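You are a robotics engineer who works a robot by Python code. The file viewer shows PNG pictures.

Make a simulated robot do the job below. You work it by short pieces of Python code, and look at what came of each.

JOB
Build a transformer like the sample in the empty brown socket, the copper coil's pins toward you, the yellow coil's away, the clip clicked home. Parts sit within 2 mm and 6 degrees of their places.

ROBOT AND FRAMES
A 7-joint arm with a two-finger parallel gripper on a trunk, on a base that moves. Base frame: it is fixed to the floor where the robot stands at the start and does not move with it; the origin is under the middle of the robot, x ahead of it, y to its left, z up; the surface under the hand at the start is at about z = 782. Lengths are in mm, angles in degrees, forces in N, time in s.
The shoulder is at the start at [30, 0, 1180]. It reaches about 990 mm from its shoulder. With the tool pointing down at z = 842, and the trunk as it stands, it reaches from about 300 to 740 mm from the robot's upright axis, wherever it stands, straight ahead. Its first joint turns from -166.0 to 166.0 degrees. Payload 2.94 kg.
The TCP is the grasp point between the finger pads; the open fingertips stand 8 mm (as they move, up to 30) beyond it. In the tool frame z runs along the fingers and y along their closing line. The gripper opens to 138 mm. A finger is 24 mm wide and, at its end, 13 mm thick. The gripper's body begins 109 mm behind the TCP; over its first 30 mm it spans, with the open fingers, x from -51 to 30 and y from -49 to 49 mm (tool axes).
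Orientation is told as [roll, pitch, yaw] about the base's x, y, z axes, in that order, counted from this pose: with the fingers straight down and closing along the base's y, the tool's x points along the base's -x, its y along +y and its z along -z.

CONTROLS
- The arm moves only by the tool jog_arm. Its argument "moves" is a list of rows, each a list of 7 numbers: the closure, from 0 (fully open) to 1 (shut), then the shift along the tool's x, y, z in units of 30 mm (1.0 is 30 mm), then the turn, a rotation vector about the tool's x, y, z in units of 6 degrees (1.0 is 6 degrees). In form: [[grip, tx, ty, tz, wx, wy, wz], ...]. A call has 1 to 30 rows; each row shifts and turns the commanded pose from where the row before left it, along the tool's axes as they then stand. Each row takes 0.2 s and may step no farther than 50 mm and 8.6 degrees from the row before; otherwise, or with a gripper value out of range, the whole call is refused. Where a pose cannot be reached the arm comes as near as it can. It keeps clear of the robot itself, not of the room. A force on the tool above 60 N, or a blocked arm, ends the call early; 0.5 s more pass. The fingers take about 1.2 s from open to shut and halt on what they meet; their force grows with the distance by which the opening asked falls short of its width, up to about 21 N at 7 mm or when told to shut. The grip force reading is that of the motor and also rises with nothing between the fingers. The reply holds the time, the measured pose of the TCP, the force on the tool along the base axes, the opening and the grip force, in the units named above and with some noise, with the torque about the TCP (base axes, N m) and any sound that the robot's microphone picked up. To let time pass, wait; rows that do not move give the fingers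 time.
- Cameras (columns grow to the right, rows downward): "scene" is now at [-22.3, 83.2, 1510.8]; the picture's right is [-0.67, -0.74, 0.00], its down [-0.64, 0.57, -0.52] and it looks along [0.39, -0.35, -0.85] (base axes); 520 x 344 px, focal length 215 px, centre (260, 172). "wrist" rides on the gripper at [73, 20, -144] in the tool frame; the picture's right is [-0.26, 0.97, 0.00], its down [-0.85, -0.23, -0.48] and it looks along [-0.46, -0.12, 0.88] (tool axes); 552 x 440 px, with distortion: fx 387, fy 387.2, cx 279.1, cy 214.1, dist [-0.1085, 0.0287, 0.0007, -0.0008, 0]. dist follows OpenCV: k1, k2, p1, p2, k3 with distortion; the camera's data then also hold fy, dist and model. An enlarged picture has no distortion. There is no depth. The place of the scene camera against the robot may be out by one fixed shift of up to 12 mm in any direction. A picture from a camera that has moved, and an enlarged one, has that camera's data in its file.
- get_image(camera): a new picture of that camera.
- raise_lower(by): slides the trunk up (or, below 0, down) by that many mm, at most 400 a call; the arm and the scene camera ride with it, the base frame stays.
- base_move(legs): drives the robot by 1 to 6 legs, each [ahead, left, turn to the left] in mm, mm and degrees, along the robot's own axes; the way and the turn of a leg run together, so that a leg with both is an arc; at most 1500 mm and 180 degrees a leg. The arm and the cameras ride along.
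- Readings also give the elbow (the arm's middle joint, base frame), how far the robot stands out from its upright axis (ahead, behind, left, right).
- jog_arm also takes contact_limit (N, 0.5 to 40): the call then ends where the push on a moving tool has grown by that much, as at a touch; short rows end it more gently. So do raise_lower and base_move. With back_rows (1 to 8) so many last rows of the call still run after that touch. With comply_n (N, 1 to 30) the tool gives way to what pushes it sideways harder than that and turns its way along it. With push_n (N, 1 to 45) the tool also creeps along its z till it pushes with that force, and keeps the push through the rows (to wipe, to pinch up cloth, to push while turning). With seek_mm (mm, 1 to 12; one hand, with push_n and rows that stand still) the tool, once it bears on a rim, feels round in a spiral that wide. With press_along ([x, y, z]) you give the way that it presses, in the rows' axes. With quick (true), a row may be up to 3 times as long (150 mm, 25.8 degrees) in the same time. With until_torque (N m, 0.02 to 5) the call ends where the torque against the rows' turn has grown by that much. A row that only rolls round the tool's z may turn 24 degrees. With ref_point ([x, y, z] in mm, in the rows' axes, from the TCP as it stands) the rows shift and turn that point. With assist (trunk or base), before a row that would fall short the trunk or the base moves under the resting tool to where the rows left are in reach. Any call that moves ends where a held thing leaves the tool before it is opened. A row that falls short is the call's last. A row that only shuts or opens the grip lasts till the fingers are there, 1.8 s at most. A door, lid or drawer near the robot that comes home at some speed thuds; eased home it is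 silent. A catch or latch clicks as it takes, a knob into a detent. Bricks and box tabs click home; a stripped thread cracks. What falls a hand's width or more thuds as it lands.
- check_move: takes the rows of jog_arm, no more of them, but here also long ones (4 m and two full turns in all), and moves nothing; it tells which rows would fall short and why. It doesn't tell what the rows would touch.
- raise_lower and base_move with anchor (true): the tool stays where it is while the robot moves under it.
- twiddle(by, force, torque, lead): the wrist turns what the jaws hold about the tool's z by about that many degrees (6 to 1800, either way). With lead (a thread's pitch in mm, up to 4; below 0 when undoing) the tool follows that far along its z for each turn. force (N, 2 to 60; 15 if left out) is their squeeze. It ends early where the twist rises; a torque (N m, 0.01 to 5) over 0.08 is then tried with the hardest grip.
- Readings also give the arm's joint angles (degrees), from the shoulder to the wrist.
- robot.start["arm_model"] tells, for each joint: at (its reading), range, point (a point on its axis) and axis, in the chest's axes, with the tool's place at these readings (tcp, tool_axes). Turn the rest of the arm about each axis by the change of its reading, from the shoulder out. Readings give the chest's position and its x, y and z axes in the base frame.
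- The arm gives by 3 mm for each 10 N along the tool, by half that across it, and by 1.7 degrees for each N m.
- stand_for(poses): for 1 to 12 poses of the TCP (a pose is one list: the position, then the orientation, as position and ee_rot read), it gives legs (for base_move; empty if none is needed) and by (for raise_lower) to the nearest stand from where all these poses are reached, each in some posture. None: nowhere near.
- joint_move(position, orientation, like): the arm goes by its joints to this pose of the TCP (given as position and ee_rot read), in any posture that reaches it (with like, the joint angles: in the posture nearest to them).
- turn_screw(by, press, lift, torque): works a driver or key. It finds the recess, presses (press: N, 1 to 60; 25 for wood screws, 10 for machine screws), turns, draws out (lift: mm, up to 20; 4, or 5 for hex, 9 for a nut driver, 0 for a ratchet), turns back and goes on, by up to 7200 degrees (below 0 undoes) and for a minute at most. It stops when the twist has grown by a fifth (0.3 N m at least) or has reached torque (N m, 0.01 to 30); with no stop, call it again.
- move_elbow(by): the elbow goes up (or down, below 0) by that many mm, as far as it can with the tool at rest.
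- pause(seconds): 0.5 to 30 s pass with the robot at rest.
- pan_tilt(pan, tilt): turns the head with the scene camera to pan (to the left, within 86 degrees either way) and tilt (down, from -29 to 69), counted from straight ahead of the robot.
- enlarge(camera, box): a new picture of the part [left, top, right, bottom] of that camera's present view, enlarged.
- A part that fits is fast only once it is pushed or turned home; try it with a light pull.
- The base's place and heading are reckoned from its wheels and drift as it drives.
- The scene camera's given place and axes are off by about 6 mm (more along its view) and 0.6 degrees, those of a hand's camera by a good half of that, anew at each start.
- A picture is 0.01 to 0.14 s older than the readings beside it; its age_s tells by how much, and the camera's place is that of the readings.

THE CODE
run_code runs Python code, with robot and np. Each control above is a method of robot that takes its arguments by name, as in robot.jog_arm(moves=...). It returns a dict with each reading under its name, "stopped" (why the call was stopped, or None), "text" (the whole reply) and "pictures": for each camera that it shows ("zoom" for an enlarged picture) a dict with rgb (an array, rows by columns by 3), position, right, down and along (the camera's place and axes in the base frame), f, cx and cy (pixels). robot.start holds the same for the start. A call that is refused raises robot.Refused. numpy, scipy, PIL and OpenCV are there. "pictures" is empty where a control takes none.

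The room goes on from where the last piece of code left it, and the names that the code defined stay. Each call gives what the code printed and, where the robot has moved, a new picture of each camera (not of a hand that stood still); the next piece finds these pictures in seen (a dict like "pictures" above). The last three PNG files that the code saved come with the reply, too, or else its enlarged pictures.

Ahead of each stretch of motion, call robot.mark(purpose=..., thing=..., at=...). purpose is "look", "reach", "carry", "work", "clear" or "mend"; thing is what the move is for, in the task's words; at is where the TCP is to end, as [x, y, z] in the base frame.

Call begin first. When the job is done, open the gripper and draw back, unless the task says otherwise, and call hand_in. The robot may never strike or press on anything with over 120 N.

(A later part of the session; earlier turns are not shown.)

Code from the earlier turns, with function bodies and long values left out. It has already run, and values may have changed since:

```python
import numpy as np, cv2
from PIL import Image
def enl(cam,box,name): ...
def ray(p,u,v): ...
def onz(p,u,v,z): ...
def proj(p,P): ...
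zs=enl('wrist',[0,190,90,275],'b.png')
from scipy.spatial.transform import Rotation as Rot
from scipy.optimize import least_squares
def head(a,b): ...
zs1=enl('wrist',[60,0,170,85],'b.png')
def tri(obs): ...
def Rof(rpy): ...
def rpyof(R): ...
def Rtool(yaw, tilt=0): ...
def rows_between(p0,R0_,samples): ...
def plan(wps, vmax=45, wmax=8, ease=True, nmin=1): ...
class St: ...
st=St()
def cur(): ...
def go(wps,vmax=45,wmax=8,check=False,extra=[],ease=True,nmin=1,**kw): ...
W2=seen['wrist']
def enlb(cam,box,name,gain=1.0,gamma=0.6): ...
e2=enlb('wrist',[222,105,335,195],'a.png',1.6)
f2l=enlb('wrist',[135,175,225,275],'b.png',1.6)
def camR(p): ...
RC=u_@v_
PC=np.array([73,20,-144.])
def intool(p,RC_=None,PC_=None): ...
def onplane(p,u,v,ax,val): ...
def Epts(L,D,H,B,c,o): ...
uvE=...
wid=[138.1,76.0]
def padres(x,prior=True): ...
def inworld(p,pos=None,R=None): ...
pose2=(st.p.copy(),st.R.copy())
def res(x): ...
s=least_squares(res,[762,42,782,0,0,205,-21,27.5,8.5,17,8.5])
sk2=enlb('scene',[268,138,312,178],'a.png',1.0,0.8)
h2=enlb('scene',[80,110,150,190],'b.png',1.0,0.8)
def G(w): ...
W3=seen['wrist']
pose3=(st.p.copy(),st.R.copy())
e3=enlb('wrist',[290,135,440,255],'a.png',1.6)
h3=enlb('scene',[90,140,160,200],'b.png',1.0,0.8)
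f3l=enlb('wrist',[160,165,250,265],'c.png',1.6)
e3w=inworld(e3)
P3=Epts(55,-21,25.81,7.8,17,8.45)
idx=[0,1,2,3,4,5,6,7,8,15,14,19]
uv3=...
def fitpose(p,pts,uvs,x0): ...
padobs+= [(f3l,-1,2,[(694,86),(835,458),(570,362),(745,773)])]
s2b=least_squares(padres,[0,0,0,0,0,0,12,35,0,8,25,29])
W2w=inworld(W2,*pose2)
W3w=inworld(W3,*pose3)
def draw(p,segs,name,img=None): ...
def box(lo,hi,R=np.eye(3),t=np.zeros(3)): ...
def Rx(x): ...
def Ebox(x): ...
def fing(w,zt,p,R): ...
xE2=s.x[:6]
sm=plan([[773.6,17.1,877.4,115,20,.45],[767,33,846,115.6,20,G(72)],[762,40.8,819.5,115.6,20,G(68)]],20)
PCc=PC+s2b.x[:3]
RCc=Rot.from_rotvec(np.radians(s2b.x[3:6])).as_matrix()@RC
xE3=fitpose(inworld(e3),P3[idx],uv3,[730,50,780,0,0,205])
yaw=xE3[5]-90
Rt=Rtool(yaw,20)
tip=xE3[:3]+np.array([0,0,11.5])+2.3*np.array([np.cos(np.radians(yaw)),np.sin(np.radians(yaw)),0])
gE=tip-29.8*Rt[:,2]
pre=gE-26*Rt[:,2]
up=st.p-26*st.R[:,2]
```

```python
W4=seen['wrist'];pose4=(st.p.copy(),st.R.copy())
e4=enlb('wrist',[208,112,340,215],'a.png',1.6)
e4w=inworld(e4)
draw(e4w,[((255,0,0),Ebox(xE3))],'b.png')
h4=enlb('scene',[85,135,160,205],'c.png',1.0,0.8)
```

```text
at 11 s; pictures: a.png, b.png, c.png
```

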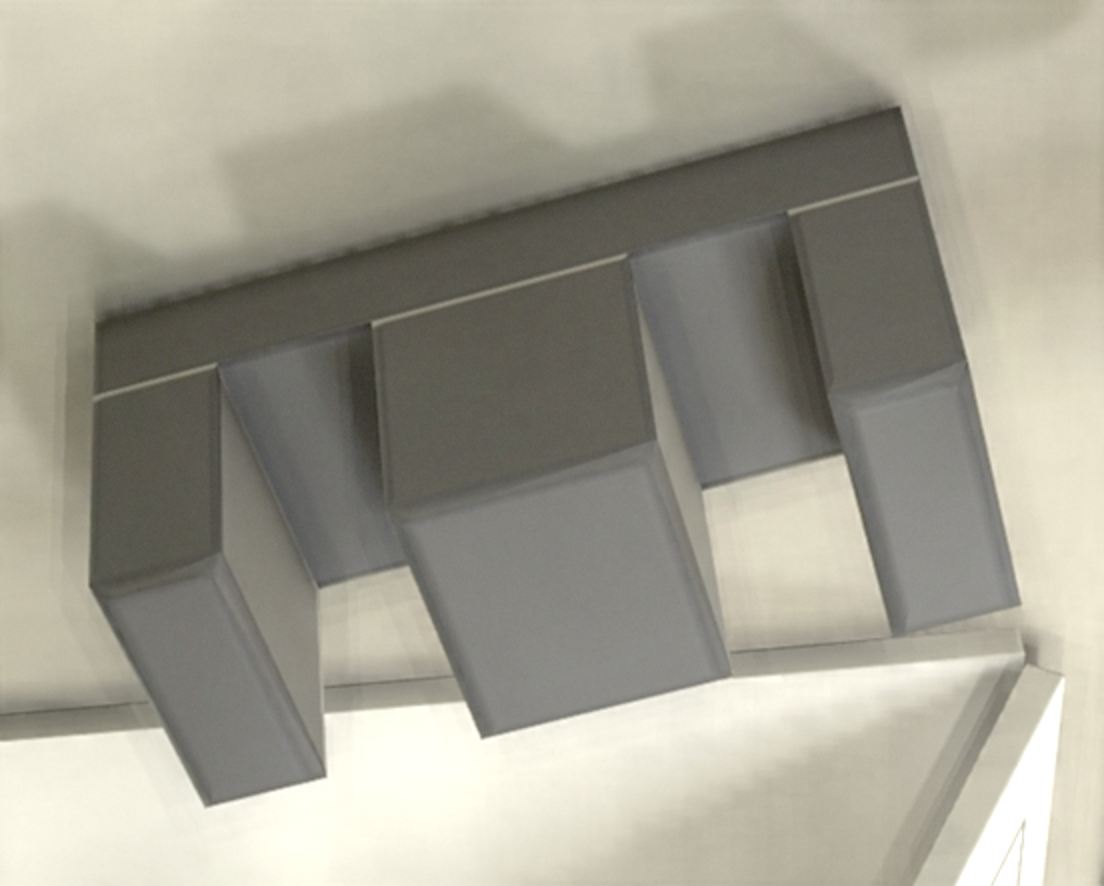

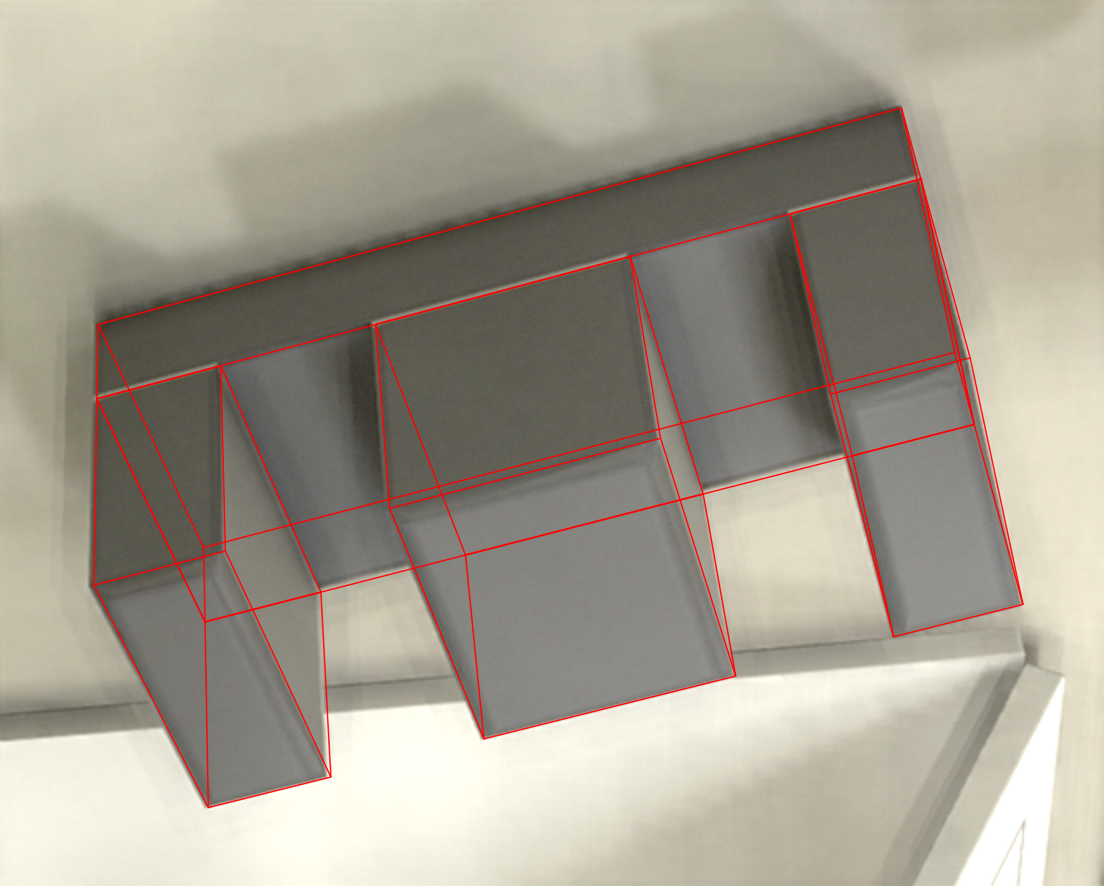

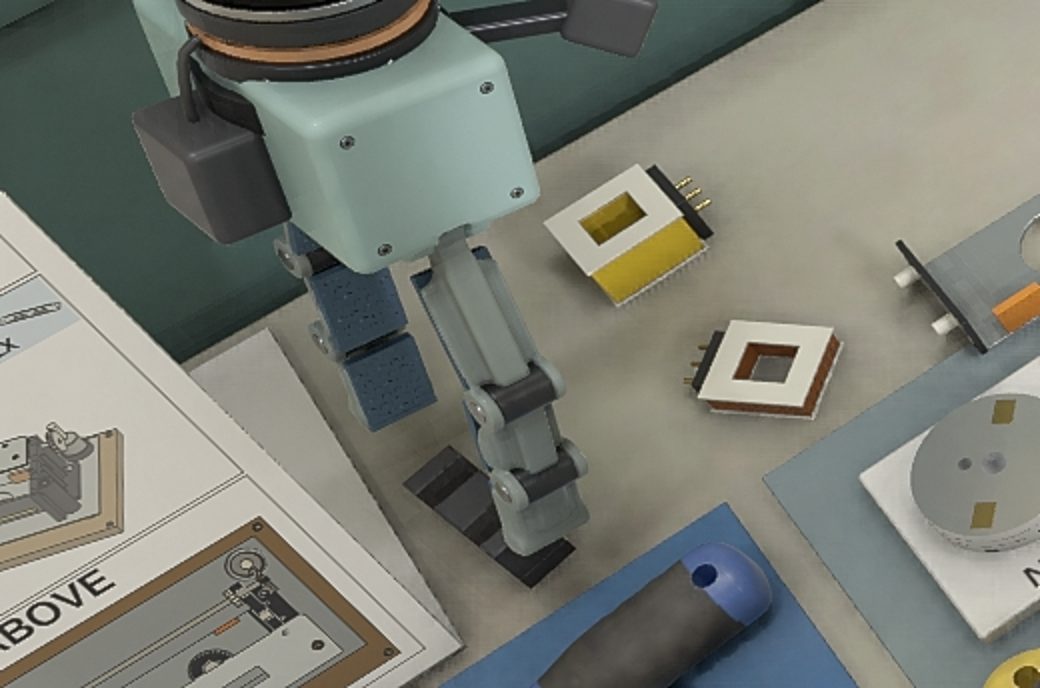

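```python
robot.mark(purpose='mend',thing='lower E core (grasp anew)',at=[float(v) for v in gE])
r=go([[*gE,yaw,20,G(70)]],vmax=14,contact_limit=6)
if r['stopped'] is None:
    e5=enlb('wrist',[190,130,370,260],'a.png',1.6)
    draw(inworld(e5),[((255,0,0),Ebox(xE3))],'a.png')
```

```text
t: 12.2
position: [712.6, 47.9, 820.5]
ee_rot: [-0.1, -19.9, 111.1]
force: [0.6, -0.8, 0.5]
wrist_torque: [0.01, -0.01, 0.01]
width: 70.0
finger_force: 0.0
joint angles: [3.3, 68.8, 28.9, 71.0, -9.8, 45.1, -87.7]
elbow: [519.8, -211.3, 1278.6]
joints allow a turn about the tool's z of: [300.0, -100.0]
trunk travel left (down, up): [-400.0, 54.0]
robot x, y, heading: [143.4, -258.6, 7.6]
stands out: [672.0, 283.0, 283.0, 283.0]
chest position: [145.4, -256.7, 1179.2]
chest axes: [[0.9909, 0.1349, 0.0], [-0.1349, 0.9909, 0.0], [0.0, 0.0, 1.0]]
head pan, tilt: [-41.9, 58.6]
rows 3 meas-cmd [ 1.71 -2.71  2.01] [-0.06 -0.12  0.04]
at 12 s; pictures: scene, wrist, a.png
```

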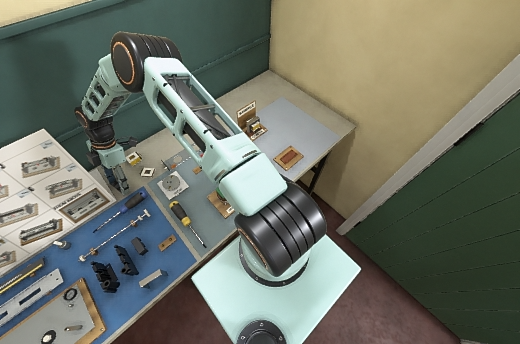

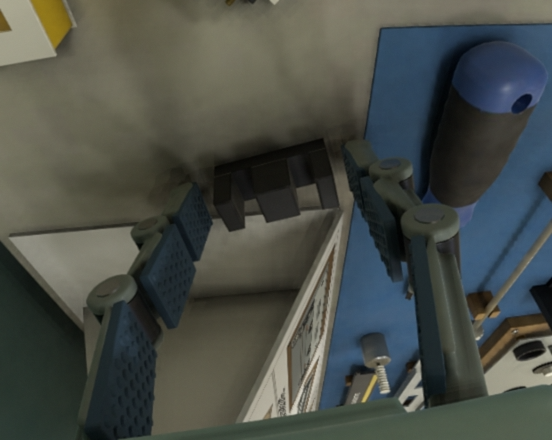

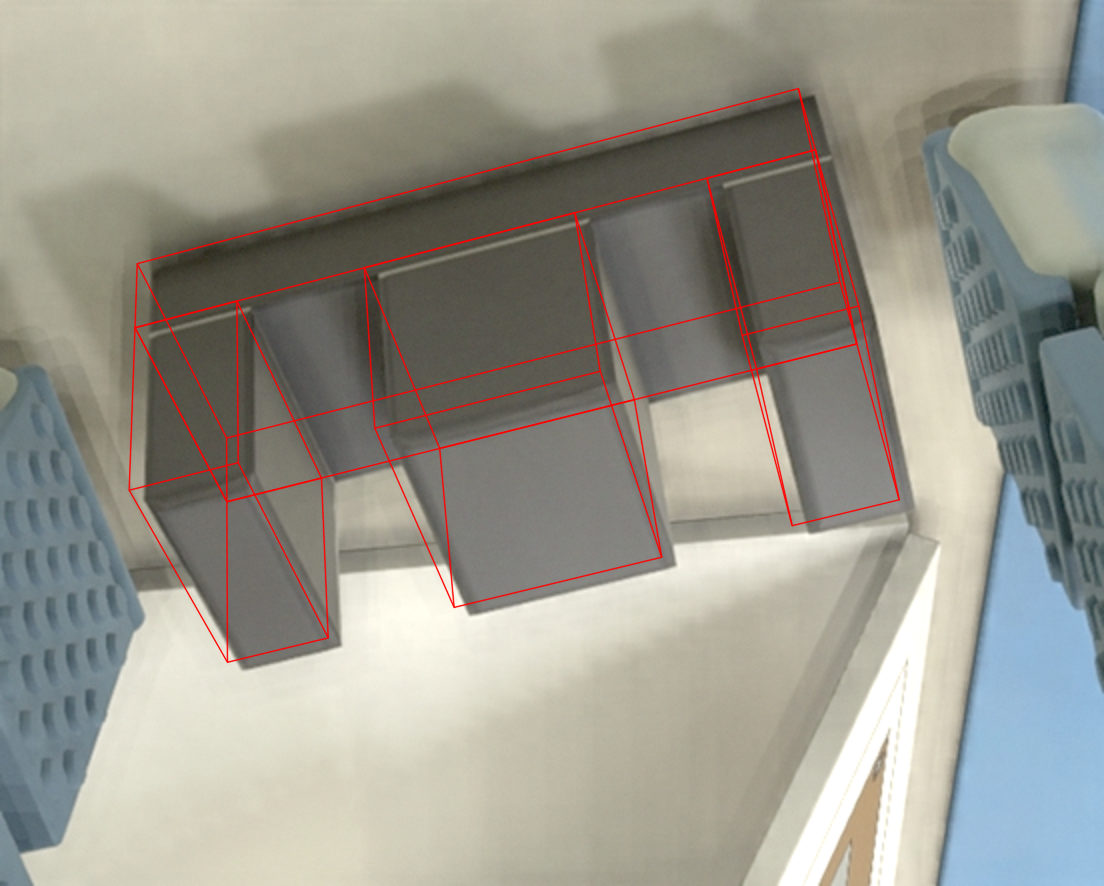

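```python
def grip(w,n=1,**kw):
    r=robot.jog_arm(moves=[[float(np.clip(G(w),0,1)),0,0,0,0,0,0]]*n,**kw); st.g=float(np.clip(G(w),0,1)); st.r=r; print(r['text']); return r
r=grip(45,2)
e6=enlb('wrist',[190,130,370,260],'a.png',1.6)
```

```text
t: 13.2
position: [712.7, 47.9, 820.6]
ee_rot: [-0.1, -19.9, 111.1]
force: [-0.4, -0.4, 0.4]
mean force: [0.13, 0.02, 0.2]
wrist_torque: [0.03, 0.0, 0.0]
width: 54.8
finger_force: 19.2
joint angles: [3.3, 68.8, 28.9, 71.0, -9.8, 45.1, -87.7]
elbow: [519.8, -211.3, 1278.6]
joints allow a turn about the tool's z of: [300.0, -100.0]
trunk travel left (down, up): [-400.0, 54.0]
robot x, y, heading: [143.4, -258.6, 7.6]
stands out: [672.0, 283.0, 283.0, 283.0]
chest position: [145.4, -256.7, 1179.2]
chest axes: [[0.9909, 0.1349, 0.0], [-0.1349, 0.9909, 0.0], [0.0, 0.0, 1.0]]
head pan, tilt: [-41.9, 58.6]
at 13 s; pictures: scene, wrist, a.png
```

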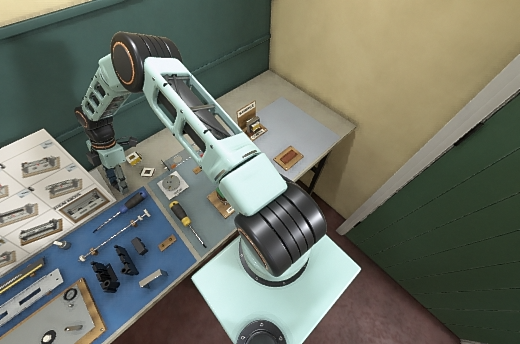

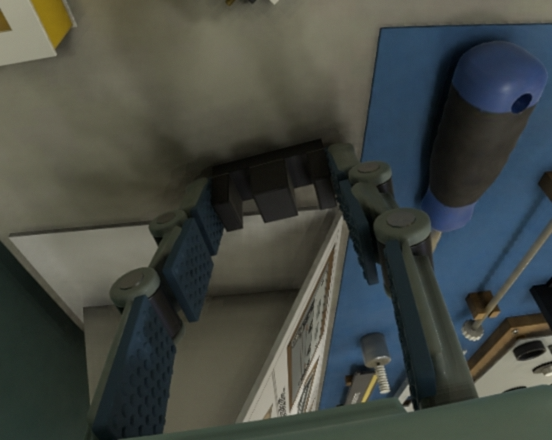

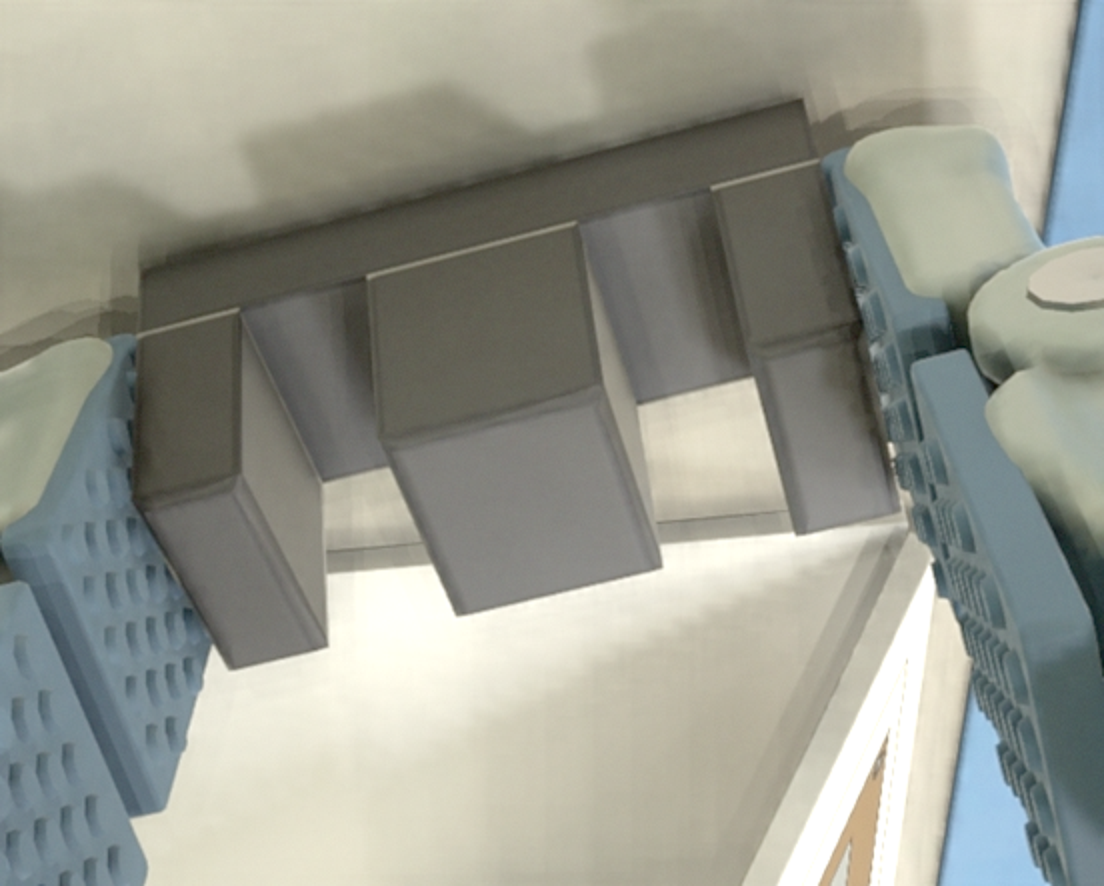

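```python
pose5=(st.p.copy(),st.R.copy())
for p,(pp,RR) in [(e2,pose2),(e3,pose3),(e4,pose4),(e5,pose5),(e6,pose5)]:
    Rt_=camR(p)@RC.T
    print(p['position']-(pp+RR@PC), p['position']-Rt_@PC-pp, np.degrees(Rot.from_matrix(Rt_@RR.T).as_rotvec()))
uv6=np.array([(141,271),(803,98),(138,335),(818,160),(133,499),(861,321),(231,670),(900,512),(329,647),(797,535),(458,616),(662,568),(379,436),(604,383),(240,473),(750,347),(367,276),(578,222),(240,310),(711,187)],float)
def fitposeR(p,pts,uvs,R_,t_):
    def res(x):
        Rm=Rot.from_rotvec(np.radians(x[3:6])).as_matrix()@R_
        return np.concatenate([proj(p,Rm@P+x[:3])-uv for P,uv in zip(pts,uvs)])
    s=least_squares(res,np.r_[t_,0,0,0]);print(s.x,'res',np.abs(s.fun).max(),s.fun.std())
    return Rot.from_rotvec(np.radians(s.x[3:6])).as_matrix()@R_,s.x[:3]
Rz=lambda a:Rot.from_euler('z',a,degrees=True).as_matrix()
RE_t,tE_t=fitposeR(intool(e6,RCc,PCc),P3,uv6,st.R.T@Rz(yaw+90),[5,0,42])
# socket from earlier wrist views, corrected mount
zs1w=inworld(zs1,np.array([550.4,-409.6,1050.5]),Rtool(7.7,0))
for z in [797,799]:
    P=[onz(zs1w,*uv,z) for uv in [(80,110),(474,177),(163,277)]];print(P,(P[0]+P[1])/2,head(P[2],P[1]),head(P[0],P[2]))
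P=[onz(sk2,*uv,803) for uv in [(345,362),(652,276),(444,445)]];print(P,(P[0]+P[1])/2,head(P[2],P[1]),head(P[2],P[0]))
```

```text
[ 0.42 -0.74  2.95] [ 0.63 -0.73  2.91] [ 0.04 -0.23  0.12]
[ 1.22 -1.88  1.45] [ 1.09 -1.9   1.48] [-0.01  0.08 -0.01]
[-0.6  -2.23  2.43] [-0.22 -2.42  2.14] [-0.1  -0.17 -0.02]
[ 0.69 -1.43  0.96] [ 0.76 -1.52  0.87] [-0.03 -0.06  0.02]
[ 0.69 -1.43  1.06] [ 0.76 -1.52  0.97] [-0.03 -0.05  0.02]
[ 5.41  0.11 39.55  0.17  0.93  0.16] res 3.216737004993206 1.1781778669443677
[array([ 448.61, -592.07,  797.  ]), array([ 470.77, -516.8 ,  797.  ]), array([ 480.51, -586.79,  797.  ])] [ 459.69 -554.44  797.  ] (np.float64(97.92184913607657), np.float64(70.664158716585)) (np.float64(9.395945974791717), np.float64(32.32951936466019))
[array([ 448.75, -591.09,  799.  ]), array([ 470.79, -516.2 ,  799.  ]), array([ 480.48, -585.84,  799.  ])] [ 459.77 -553.64  799.  ] (np.float64(97.9218491360766), np.float64(70.30888490202085)) (np.float64(9.39594597479169), np.float64(32.166978242310286))
[array([ 475.75, -520.65,  803.  ]), array([ 454.76, -595.64,  803.  ]), array([ 444.39, -525.52,  803.  ])] [ 465.26 -558.15  803.  ] (np.float64(-81.59181679656227), np.float64(70.88914430188844)) (np.float64(8.824695526546792), np.float64(31.73587180615232))
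at 13 s; pictures: none, as the robot has not moved
```

```python
sock=np.array([459.7,-554.0,797.5]); Rs=Rtool(8.2,20)
seat=sock-Rs@tE_t; pre=seat+[0,0,22]; print(seat)
g=st.g
wp=[[*(st.p-45*st.R[:,2]),yaw-1,20,g],[690,-60,935,95,20,g],[560,-350,950,45,20,g],[*(pre+[4,22,45]),10,20,g],[*pre,8.2,20,g]]
robot.mark(purpose='carry',thing='lower E core',at=[float(v) for v in seat])
sm=plan([cur()]+wp,42,8);print(len(sm),robot.check_move(moves=rows_between(st.p,st.R,sm))['text'])
r=go(wp,vmax=42)
```

```text
[ 451.36 -555.31  836.51]
20 every row is in reach
t: 17.7
position: [450.6, -554.9, 857.9]
ee_rot: [0.2, -20.0, 8.4]
force: [0.6, 0.1, -0.6]
wrist_torque: [-0.03, 0.02, -0.05]
width: 54.8
finger_force: 19.4
joint angles: [90.3, 40.6, 25.2, 128.2, 21.2, 8.4, -93.0]
elbow: [226.3, -508.9, 1433.8]
joints allow a turn about the tool's z of: [310.0, -170.0]
trunk travel left (down, up): [-400.0, 54.0]
robot x, y, heading: [143.4, -258.6, 7.6]
stands out: [284.0, 283.0, 283.0, 386.0]
chest position: [145.5, -256.7, 1179.2]
chest axes: [[0.9909, 0.1349, -0.0001], [-0.1349, 0.9909, 0.0], [0.0001, 0.0, 1.0]]
head pan, tilt: [-41.9, 58.6]
rows 20 meas-cmd [-0.76  0.41 -0.61] [0.19 0.03 0.27]
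at 18 s; pictures: scene, wrist
```

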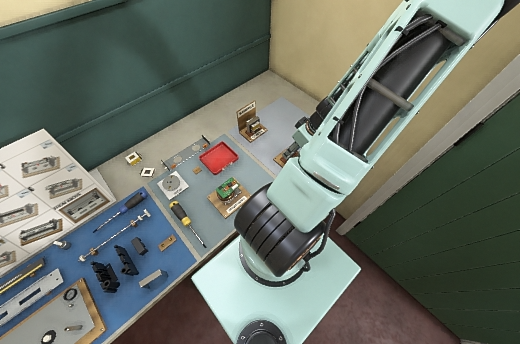

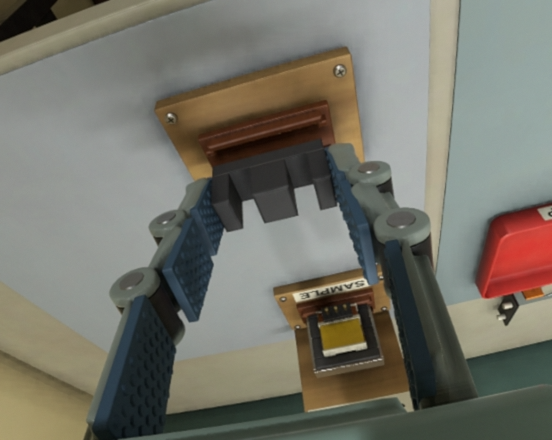

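```python
W7=seen['wrist'];pose7=(st.p.copy(),st.R.copy())
e7=enlb('wrist',[185,88,350,215],'a.png',1.1,0.7)
p7=enlb('wrist',[145,35,375,200],'b.png',1.1,0.7)
m7=enlb('wrist',[285,285,395,385],'c.png',1.1,0.7)
```

```text
at 18 s; pictures: a.png, b.png, c.png
```

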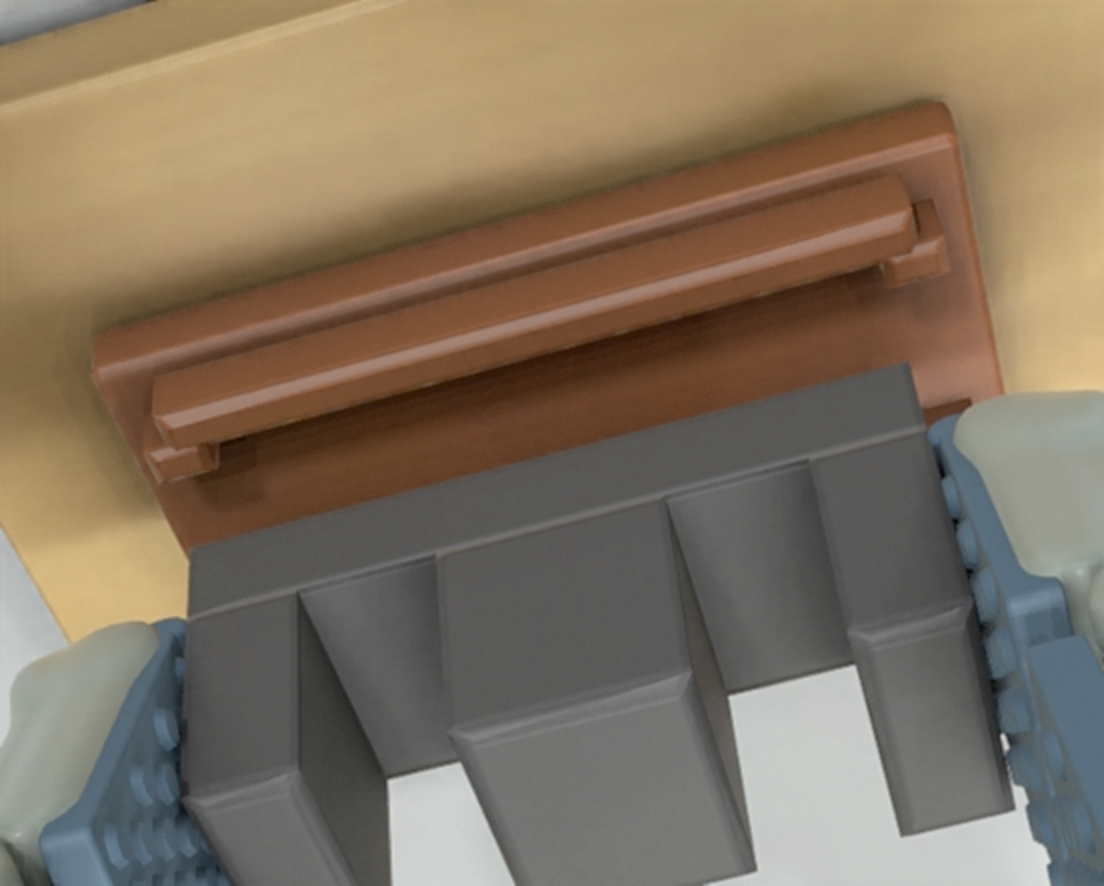

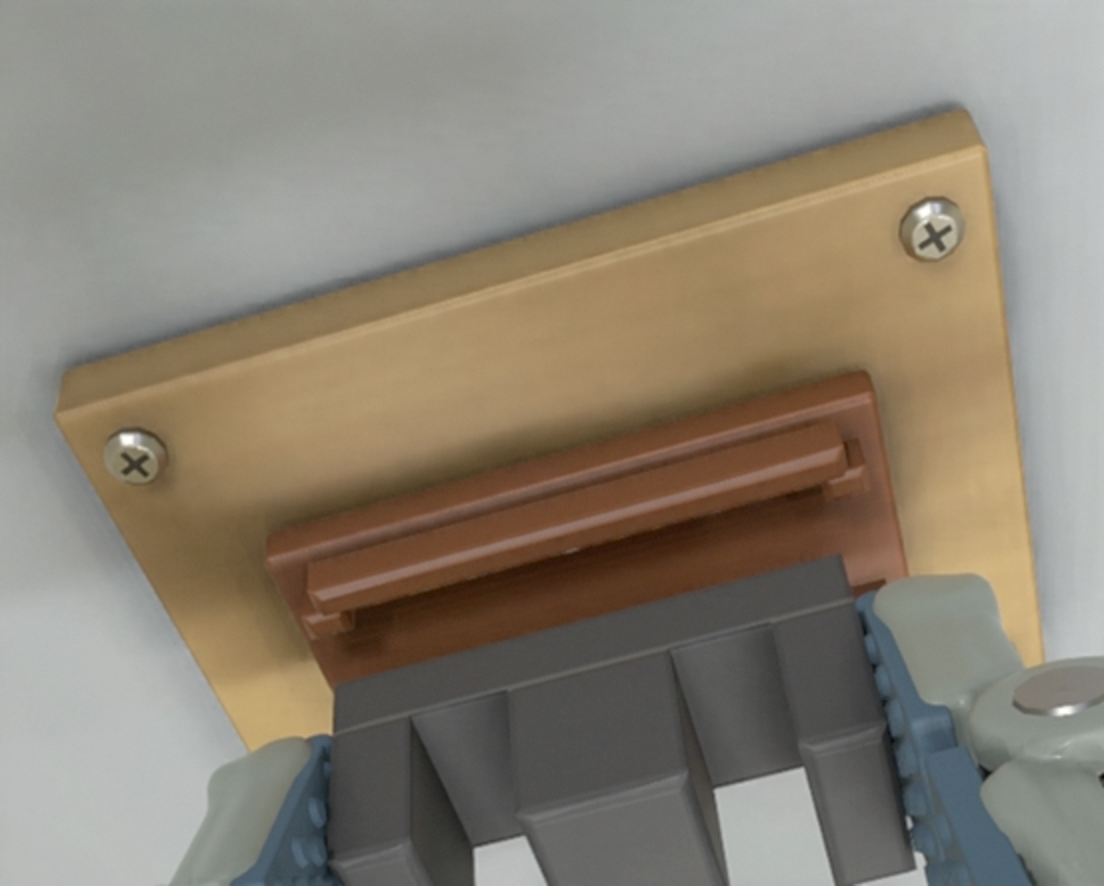

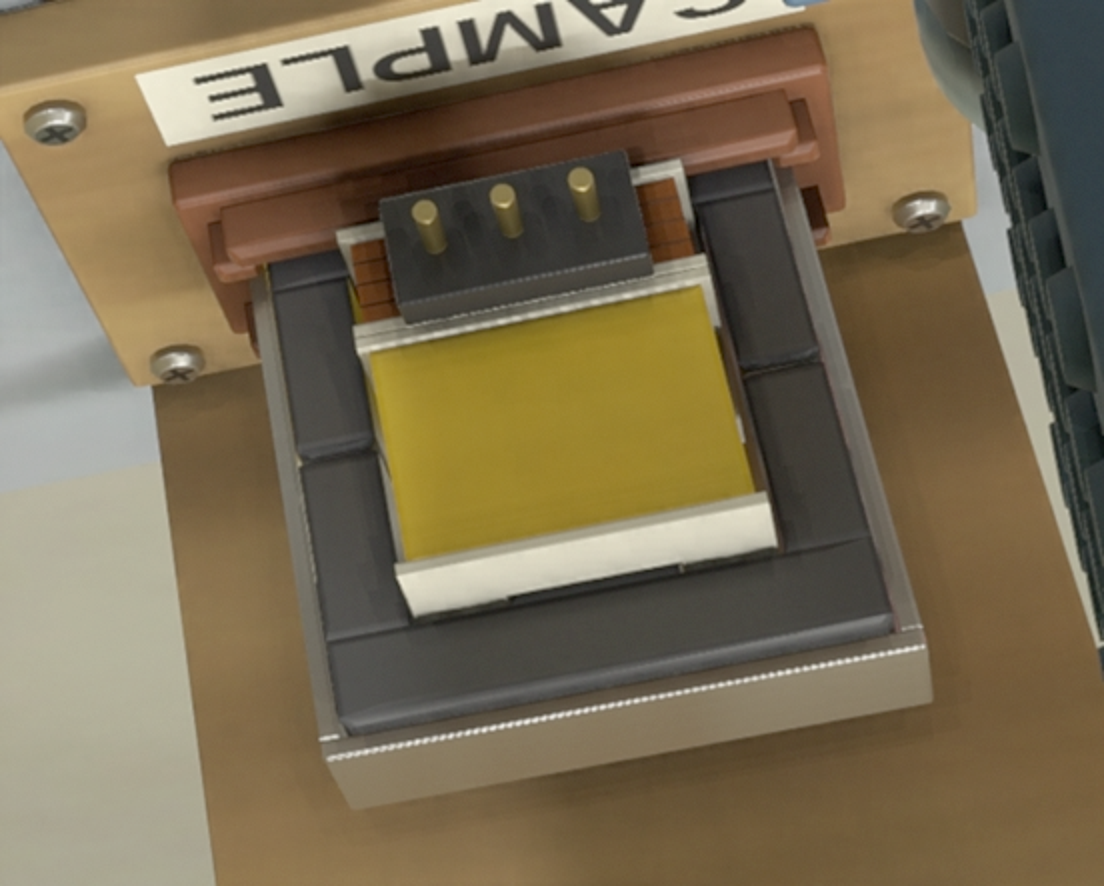

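```python
def up2(p,name,k=2,gamma=0.8):
    im=(255*(p['rgb']/255.)**gamma).astype(np.uint8)
    im=np.array(Image.fromarray(im).resize((im.shape[1]*k,im.shape[0]*k),Image.BICUBIC)); Image.fromarray(im).save(name)
    q=dict(p); q['rgb']=im; q['f']=p['f']*k;q['cx']=p['cx']*k+(k-1)/2;q['cy']=p['cy']*k+(k-1)/2; return q
zs1b=up2(zs1,'a.png'); zsb=up2(zs,'b.png')
```

```text
at 18 s; pictures: a.png, b.png
```

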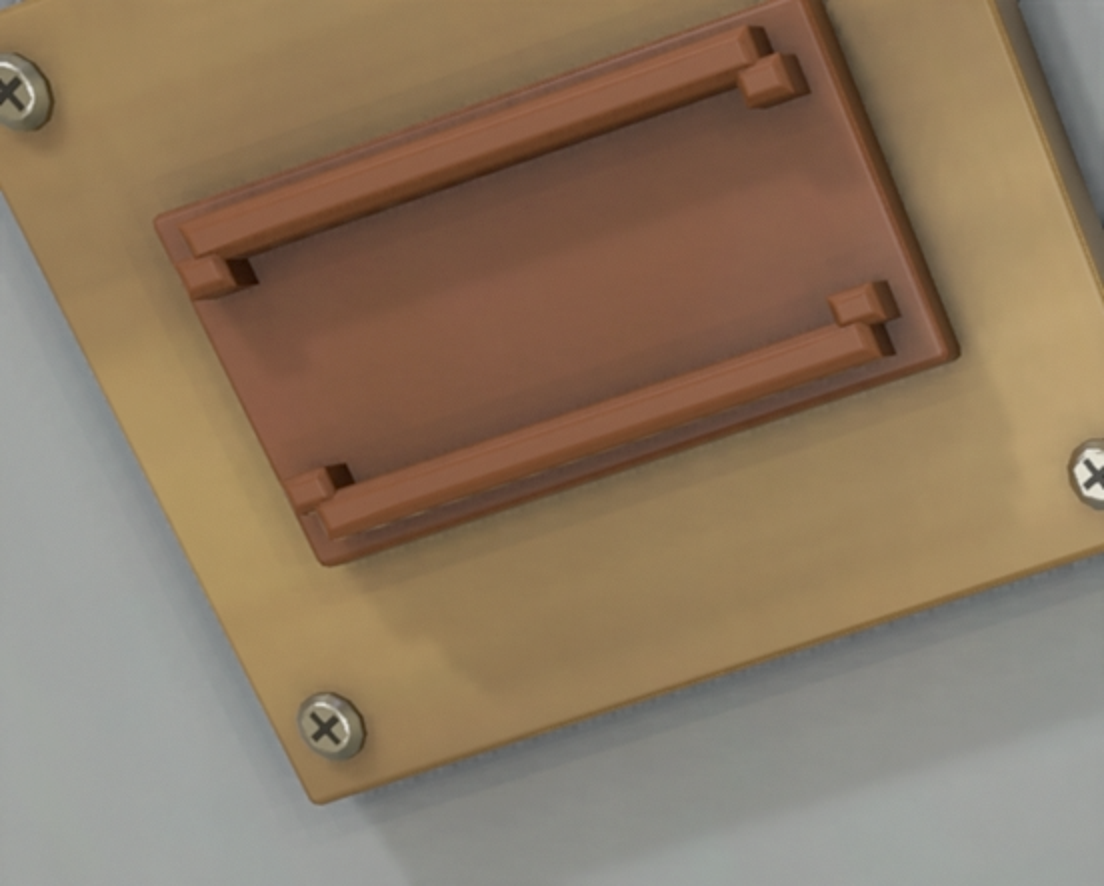

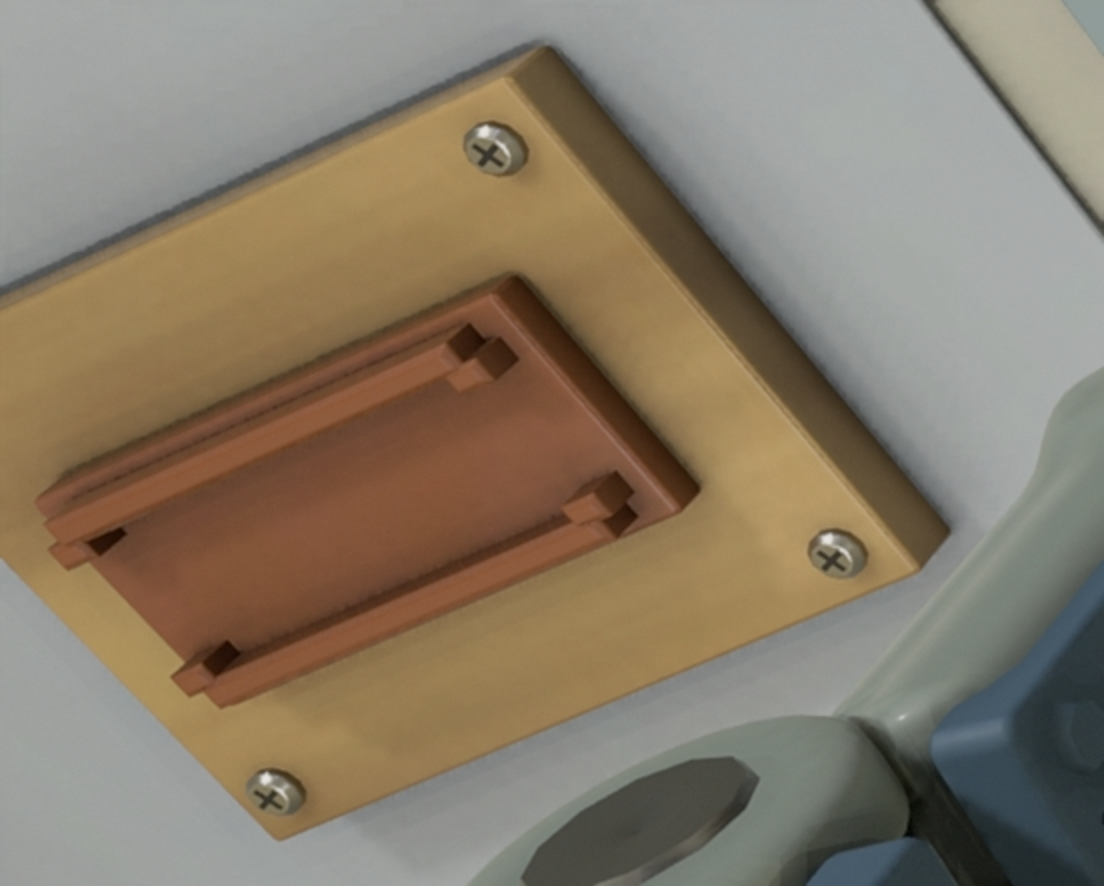

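```python
pose1=(np.array([550.4,-409.6,1050.5]),Rtool(7.7,0)); pose0=(np.array([380.3,-206.2,1051.0]),Rtool(0,0))
# refine mount with the level-core constraint: keep the pads' bearing, undo most of the roll about tool y
def sockpts(gm):
    sx,sy,sz,bx,by,px,py,pz,ox=gm
    d={}
    for n,a,b in [('FR',-1,-1),('FL',-1,1),('BR',1,-1),('BL',1,1)]:
        d['s'+n]=np.array([a*sx+ox,b*sy,sz]);d['b'+n]=np.array([a*bx,b*by,0]);d['p'+n]=np.array([a*px+ox,b*py,pz])
    return d
views=[(inworld(zs1b,*pose1),{'sFR':(9,92),'sBR':(326,729),'sBL':(1097,476),'bFR':(153,218),'bBR':(322,567),'bBL':(950,360),'pBR':(315,806)},1.5,0.4,0),
 (inworld(zsb,*pose0),{'sFL':(488,156),'sBL':(832,560),'sBR':(268,799),'bFR':(36,503),'bFL':(494,294),'bBL':(676,515),'pFL':(507,78),'pBL':(920,568),'pBR':(279,842)},5,0.6,1),
 (sk2,{'sBL':(271,353),'sBR':(532,149),'sFR':(722,300),'sFL':(460,515),'pBL':(229,360),'pBR':(531,124),'pFR':(761,309),'pFL':(458,560)},10,0.8,2),
 (inworld(p7,*pose7),{'sFR':(134,465),'sFL':(934,238),'pFR':(54,415),'pFL':(986,148),'bFR':(265,562),'bFL':(875,397)},0.01,0.4,3),
 (inworld(e7,*pose7),{'bFR':(92,374),'bFL':(958,140)},0.01,0.4,3)]
def perturb(p,d,pivot=None):
    q=dict(p);Rm=Rot.from_rotvec(np.radians(d[3:6])).as_matrix()
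    o=p['position'] if pivot is None else pivot
    q['position']=o+Rm@(p['position']-o)+d[:3]
    for k in ['right','down','along']: q[k]=Rm@p[k]
    return q
def bres(x):
    c=x[:3];Rm=Rz(x[3]);d=sockpts(x[4:13]);out=[]
    for p,ob,sp,sr,k in views:
        dd=x[13+6*k:19+6*k]
        q=perturb(p,dd,pose7[0]+pose7[1]@tE_t if k==3 else None)
        for n,uv in ob.items(): out+=list((proj(q,c+Rm@d[n])-uv)/(1.2 if n[0]=='s' else 2.5))
    for k,(sp,sr) in enumerate([(1.5,.4),(5,.6),(10,.8),(.01,.6)]):
        dd=x[13+6*k:19+6*k]; out+=list(dd[:3]/sp)+list(dd[3:]/sr)
    return np.array(out)
sb=least_squares(bres,np.r_[459.7,-554,797.5,8.2,31,44.5,-3,16,35,37.5,51,-5,0,np.zeros(24)])
print(sb.x[:13]);print(sb.x[13:].reshape(4,6));print(sb.fun.std(),np.abs(sb.fun).max());print(np.sqrt(np.diag(np.linalg.inv(sb.jac.T@sb.jac)))[:13])
uv7=np.array([(189,550),(908,363),(187,618),(926,429),(183,800),(972,602),(1015,808),(901,837),(756,872),(449,733),(692,671),(298,767),(847,630),(437,556),(667,499),(298,594),(809,460)],float)
RE7,tE7=fitposeR(intool(e7,RCc,PCc),P3[[0,1,2,3,4,5,7,9,11,12,13,14,15,16,17,18,19]],uv7,RE_t,tE_t)
print('E now',pose7[0]+pose7[1]@tE7,Rot.from_matrix(pose7[1]@RE7).as_euler('xyz',degrees=True))
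```

```text
[ 463.56 -553.68  797.5     8.49   31.01   44.93   -3.37   16.74   35.56
   37.69   51.65   -6.32   -0.07]
[[ 0.34 -0.33 -0.86  0.12 -0.48  0.  ]
 [-1.57  2.94  1.33  0.21 -0.86 -0.25]
 [-6.89  1.55  1.34  0.33 -0.07  0.23]
 [-0.    0.    0.   -0.21  0.01  0.12]]
0.5259334190771653 1.8097397677081972
[0.74 0.2  0.99 0.26 0.15 0.23 0.18 0.12 0.2  0.21 0.29 0.25 0.1 ]
[ 5.26  0.07 39.51  0.02 -0.09 -0.08] res 2.3714981164440587 1.204814169719676
E now [ 459.84 -554.02  819.59] [ 0.84  0.15 98.06]
at 18 s; pictures: none, as the robot has not moved
```

```python
def padres2(x):
    return np.r_[padres(x),(x[4]-0.0)/0.03]
s2c=least_squares(padres2,s2b.x);print(s2c.x,s2c.fun.std())
PCc=PC+s2c.x[:3]; RCc=Rot.from_rotvec(np.radians(s2c.x[3:6])).as_matrix()@RC
for pp,po,uv,ii in [(e2,pose2,uvE,range(20)),(e3,pose3,uv3,idx),(e6,pose5,uv6,range(20))]:
    fitpose(inworld(pp,*po),P3[list(ii)],uv,[730,50,780,0,0,205])
raw=[zs1b,zsb,None,p7,e7];pos=[pose1,pose0,None,pose7,pose7]
views=[(inworld(a,*b) if a is not None else v[0],)+v[1:] for v,a,b in zip(views,raw,pos)]
sb=least_squares(bres,sb.x)
print(sb.x[:13]);print(sb.x[13:].reshape(4,6));print(sb.fun.std(),np.abs(sb.fun).max())
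RE7,tE7=fitposeR(intool(e7,RCc,PCc),P3[[0,1,2,3,4,5,7,9,11,12,13,14,15,16,17,18,19]],uv7,RE_t,tE_t)
print('E now',pose7[0]+pose7[1]@tE7,Rot.from_matrix(pose7[1]@RE7).as_euler('xyz',degrees=True))
c=sb.x[:3];Rm=Rz(sb.x[3])
def sockmodel(c,Rm,gx=11,w=3,hh=4.5,ly=29):
    return box((gx,-ly,0),(gx+w,ly,hh),Rm,c)+box((-gx-w,-ly,0),(-gx,ly,hh),Rm,c)+box((-10.5,-27.5,0),(10.5,27.5,.01),Rm,c)
draw(perturb(views[4][0],sb.x[31:37],pose7[0]+pose7[1]@tE_t),[((0,255,0),sockmodel(c,Rm))],'a.png')
draw(perturb(views[0][0],sb.x[13:19]),[((0,255,0),sockmodel(c,Rm))],'b.png');
```

```text
[ 0.48  2.64  0.97 -0.06  0.01  0.02 12.04 34.11  0.49  7.76 26.93 29.45] 1.3177328796605186
[758.16  49.81 778.57   0.25  -0.06 205.49] res 3.512953058491007 1.0297529700223196
[707.81  58.77 779.3   -0.12   0.19 201.01] res 3.07801311485116 1.4243025441606856
[707.58  59.24 779.4    0.16   0.12 200.81] res 3.2167392220790134 1.1781778668389893
[ 464.31 -553.64  797.56    8.51   30.92   44.82   -3.39   16.66   35.48
   37.6    51.53   -6.3    -0.07]
[[ 0.34 -0.27 -0.51  0.02 -0.04  0.06]
 [ 0.5   1.82  1.05  0.23 -0.19 -0.21]
 [-5.26  0.66 -0.42  0.33 -0.06  0.24]
 [-0.    0.    0.   -0.24  0.09  0.12]]
0.47553054695735913 1.796924267911527
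[ 4.54 -0.04 39.86  0.04 -0.87 -0.07] res 2.371493858953272 1.204814169863805
E now [ 460.64 -554.02  819.51] [ 0.06  0.17 98.05]
at 18 s; pictures: a.png, b.png
```

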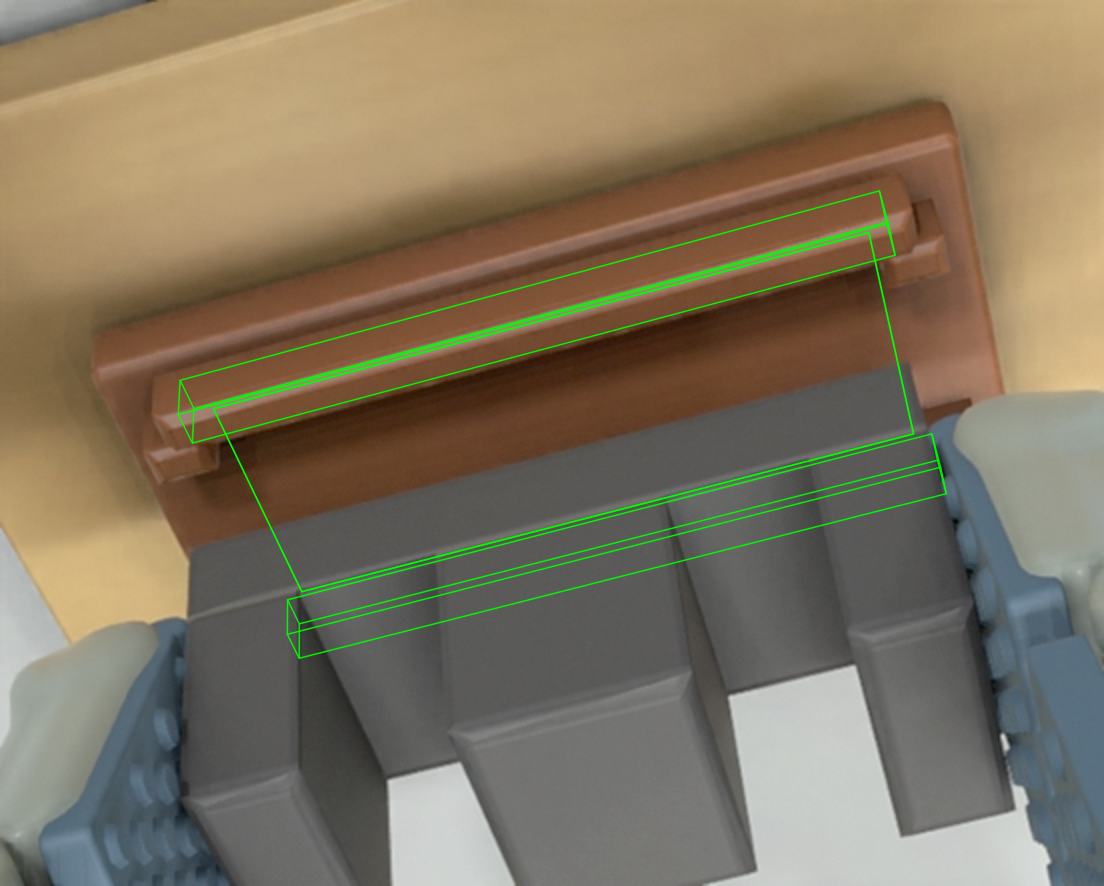

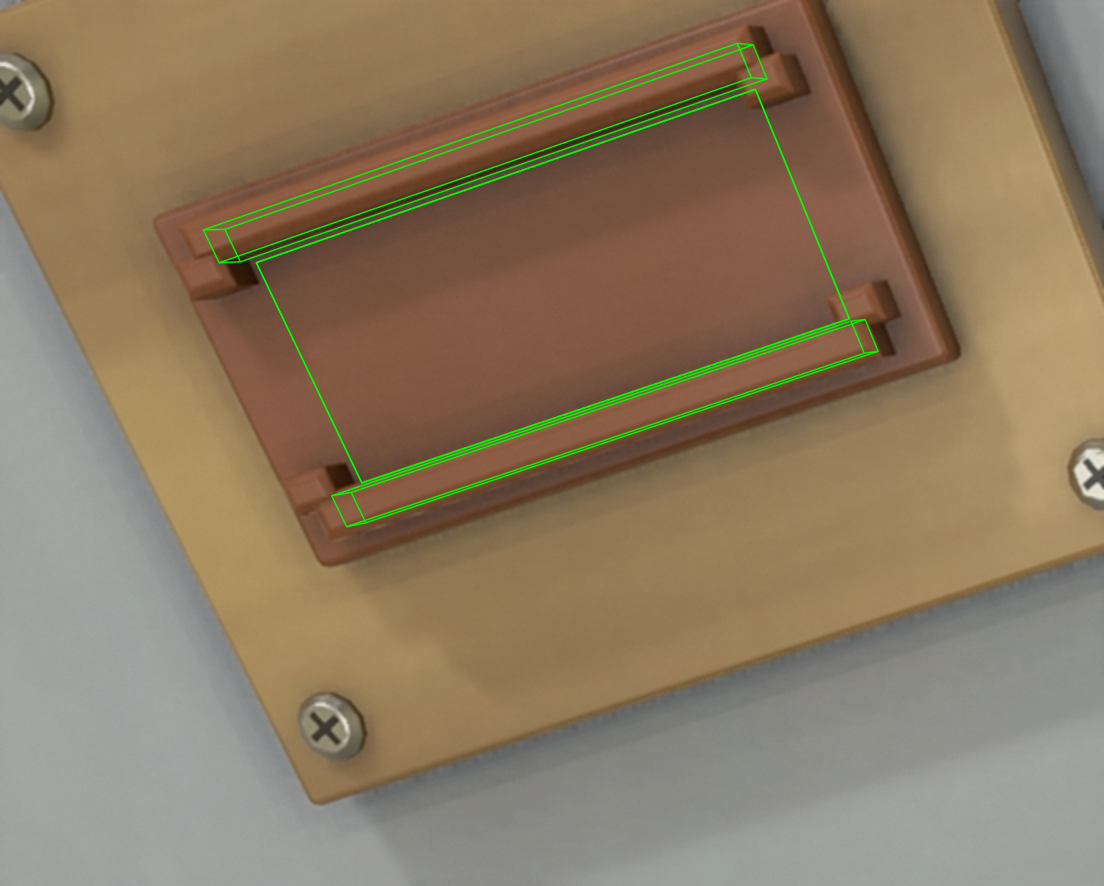

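```python
SC=sb.x[:3].copy(); SY=8.4; GM=sb.x[4:13].copy()
Rs=Rtool(8.55,20); seat=SC-Rs@tE7
robot.mark(purpose='carry',thing='lower E core',at=[float(v) for v in seat])
r=go([[*(seat+[0,0,10]),8.55,20,st.g]],vmax=8)
pose8=(st.p.copy(),st.R.copy())
e8=enlb('wrist',[185,88,350,215],'a.png',1.1,0.7)
p8=enlb('wrist',[135,35,385,215],'b.png',1.1,0.7)
def sockdots(c,yaw_):
    d=sockpts(GM);Rm=Rz(yaw_);L=[]
    for n,P in d.items():
        P=c+Rm@P
        L+=[(P-Rm@[.7,0,0],P+Rm@[.7,0,0]),(P-Rm@[0,.7,0],P+Rm@[0,.7,0])]
    return L
draw(inworld(p8),[((0,255,0),sockdots(SC,SY))],'b.png');
```

```text
t: 18.7
position: [454.7, -555.8, 846.2]
ee_rot: [0.2, -20.0, 8.4]
force: [-0.7, -0.4, -1.3]
wrist_torque: [0.02, 0.0, -0.02]
width: 54.8
finger_force: 19.9
joint angles: [89.6, 43.0, 24.9, 127.3, 20.9, 6.9, -93.0]
elbow: [229.8, -515.6, 1421.8]
joints allow a turn about the tool's z of: [310.0, -170.0]
trunk travel left (down, up): [-400.0, 54.0]
robot x, y, heading: [143.4, -258.6, 7.6]
stands out: [288.0, 283.0, 283.0, 387.0]
chest position: [145.4, -256.8, 1179.2]
chest axes: [[0.9909, 0.1349, 0.0], [-0.1349, 0.9909, 0.0], [0.0, 0.0, 1.0]]
head pan, tilt: [-41.9, 58.6]
rows 3 meas-cmd [-0.34 -0.81 -0.37] [ 0.19  0.03 -0.08]
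at 19 s; pictures: scene, wrist, a.png, b.png
```

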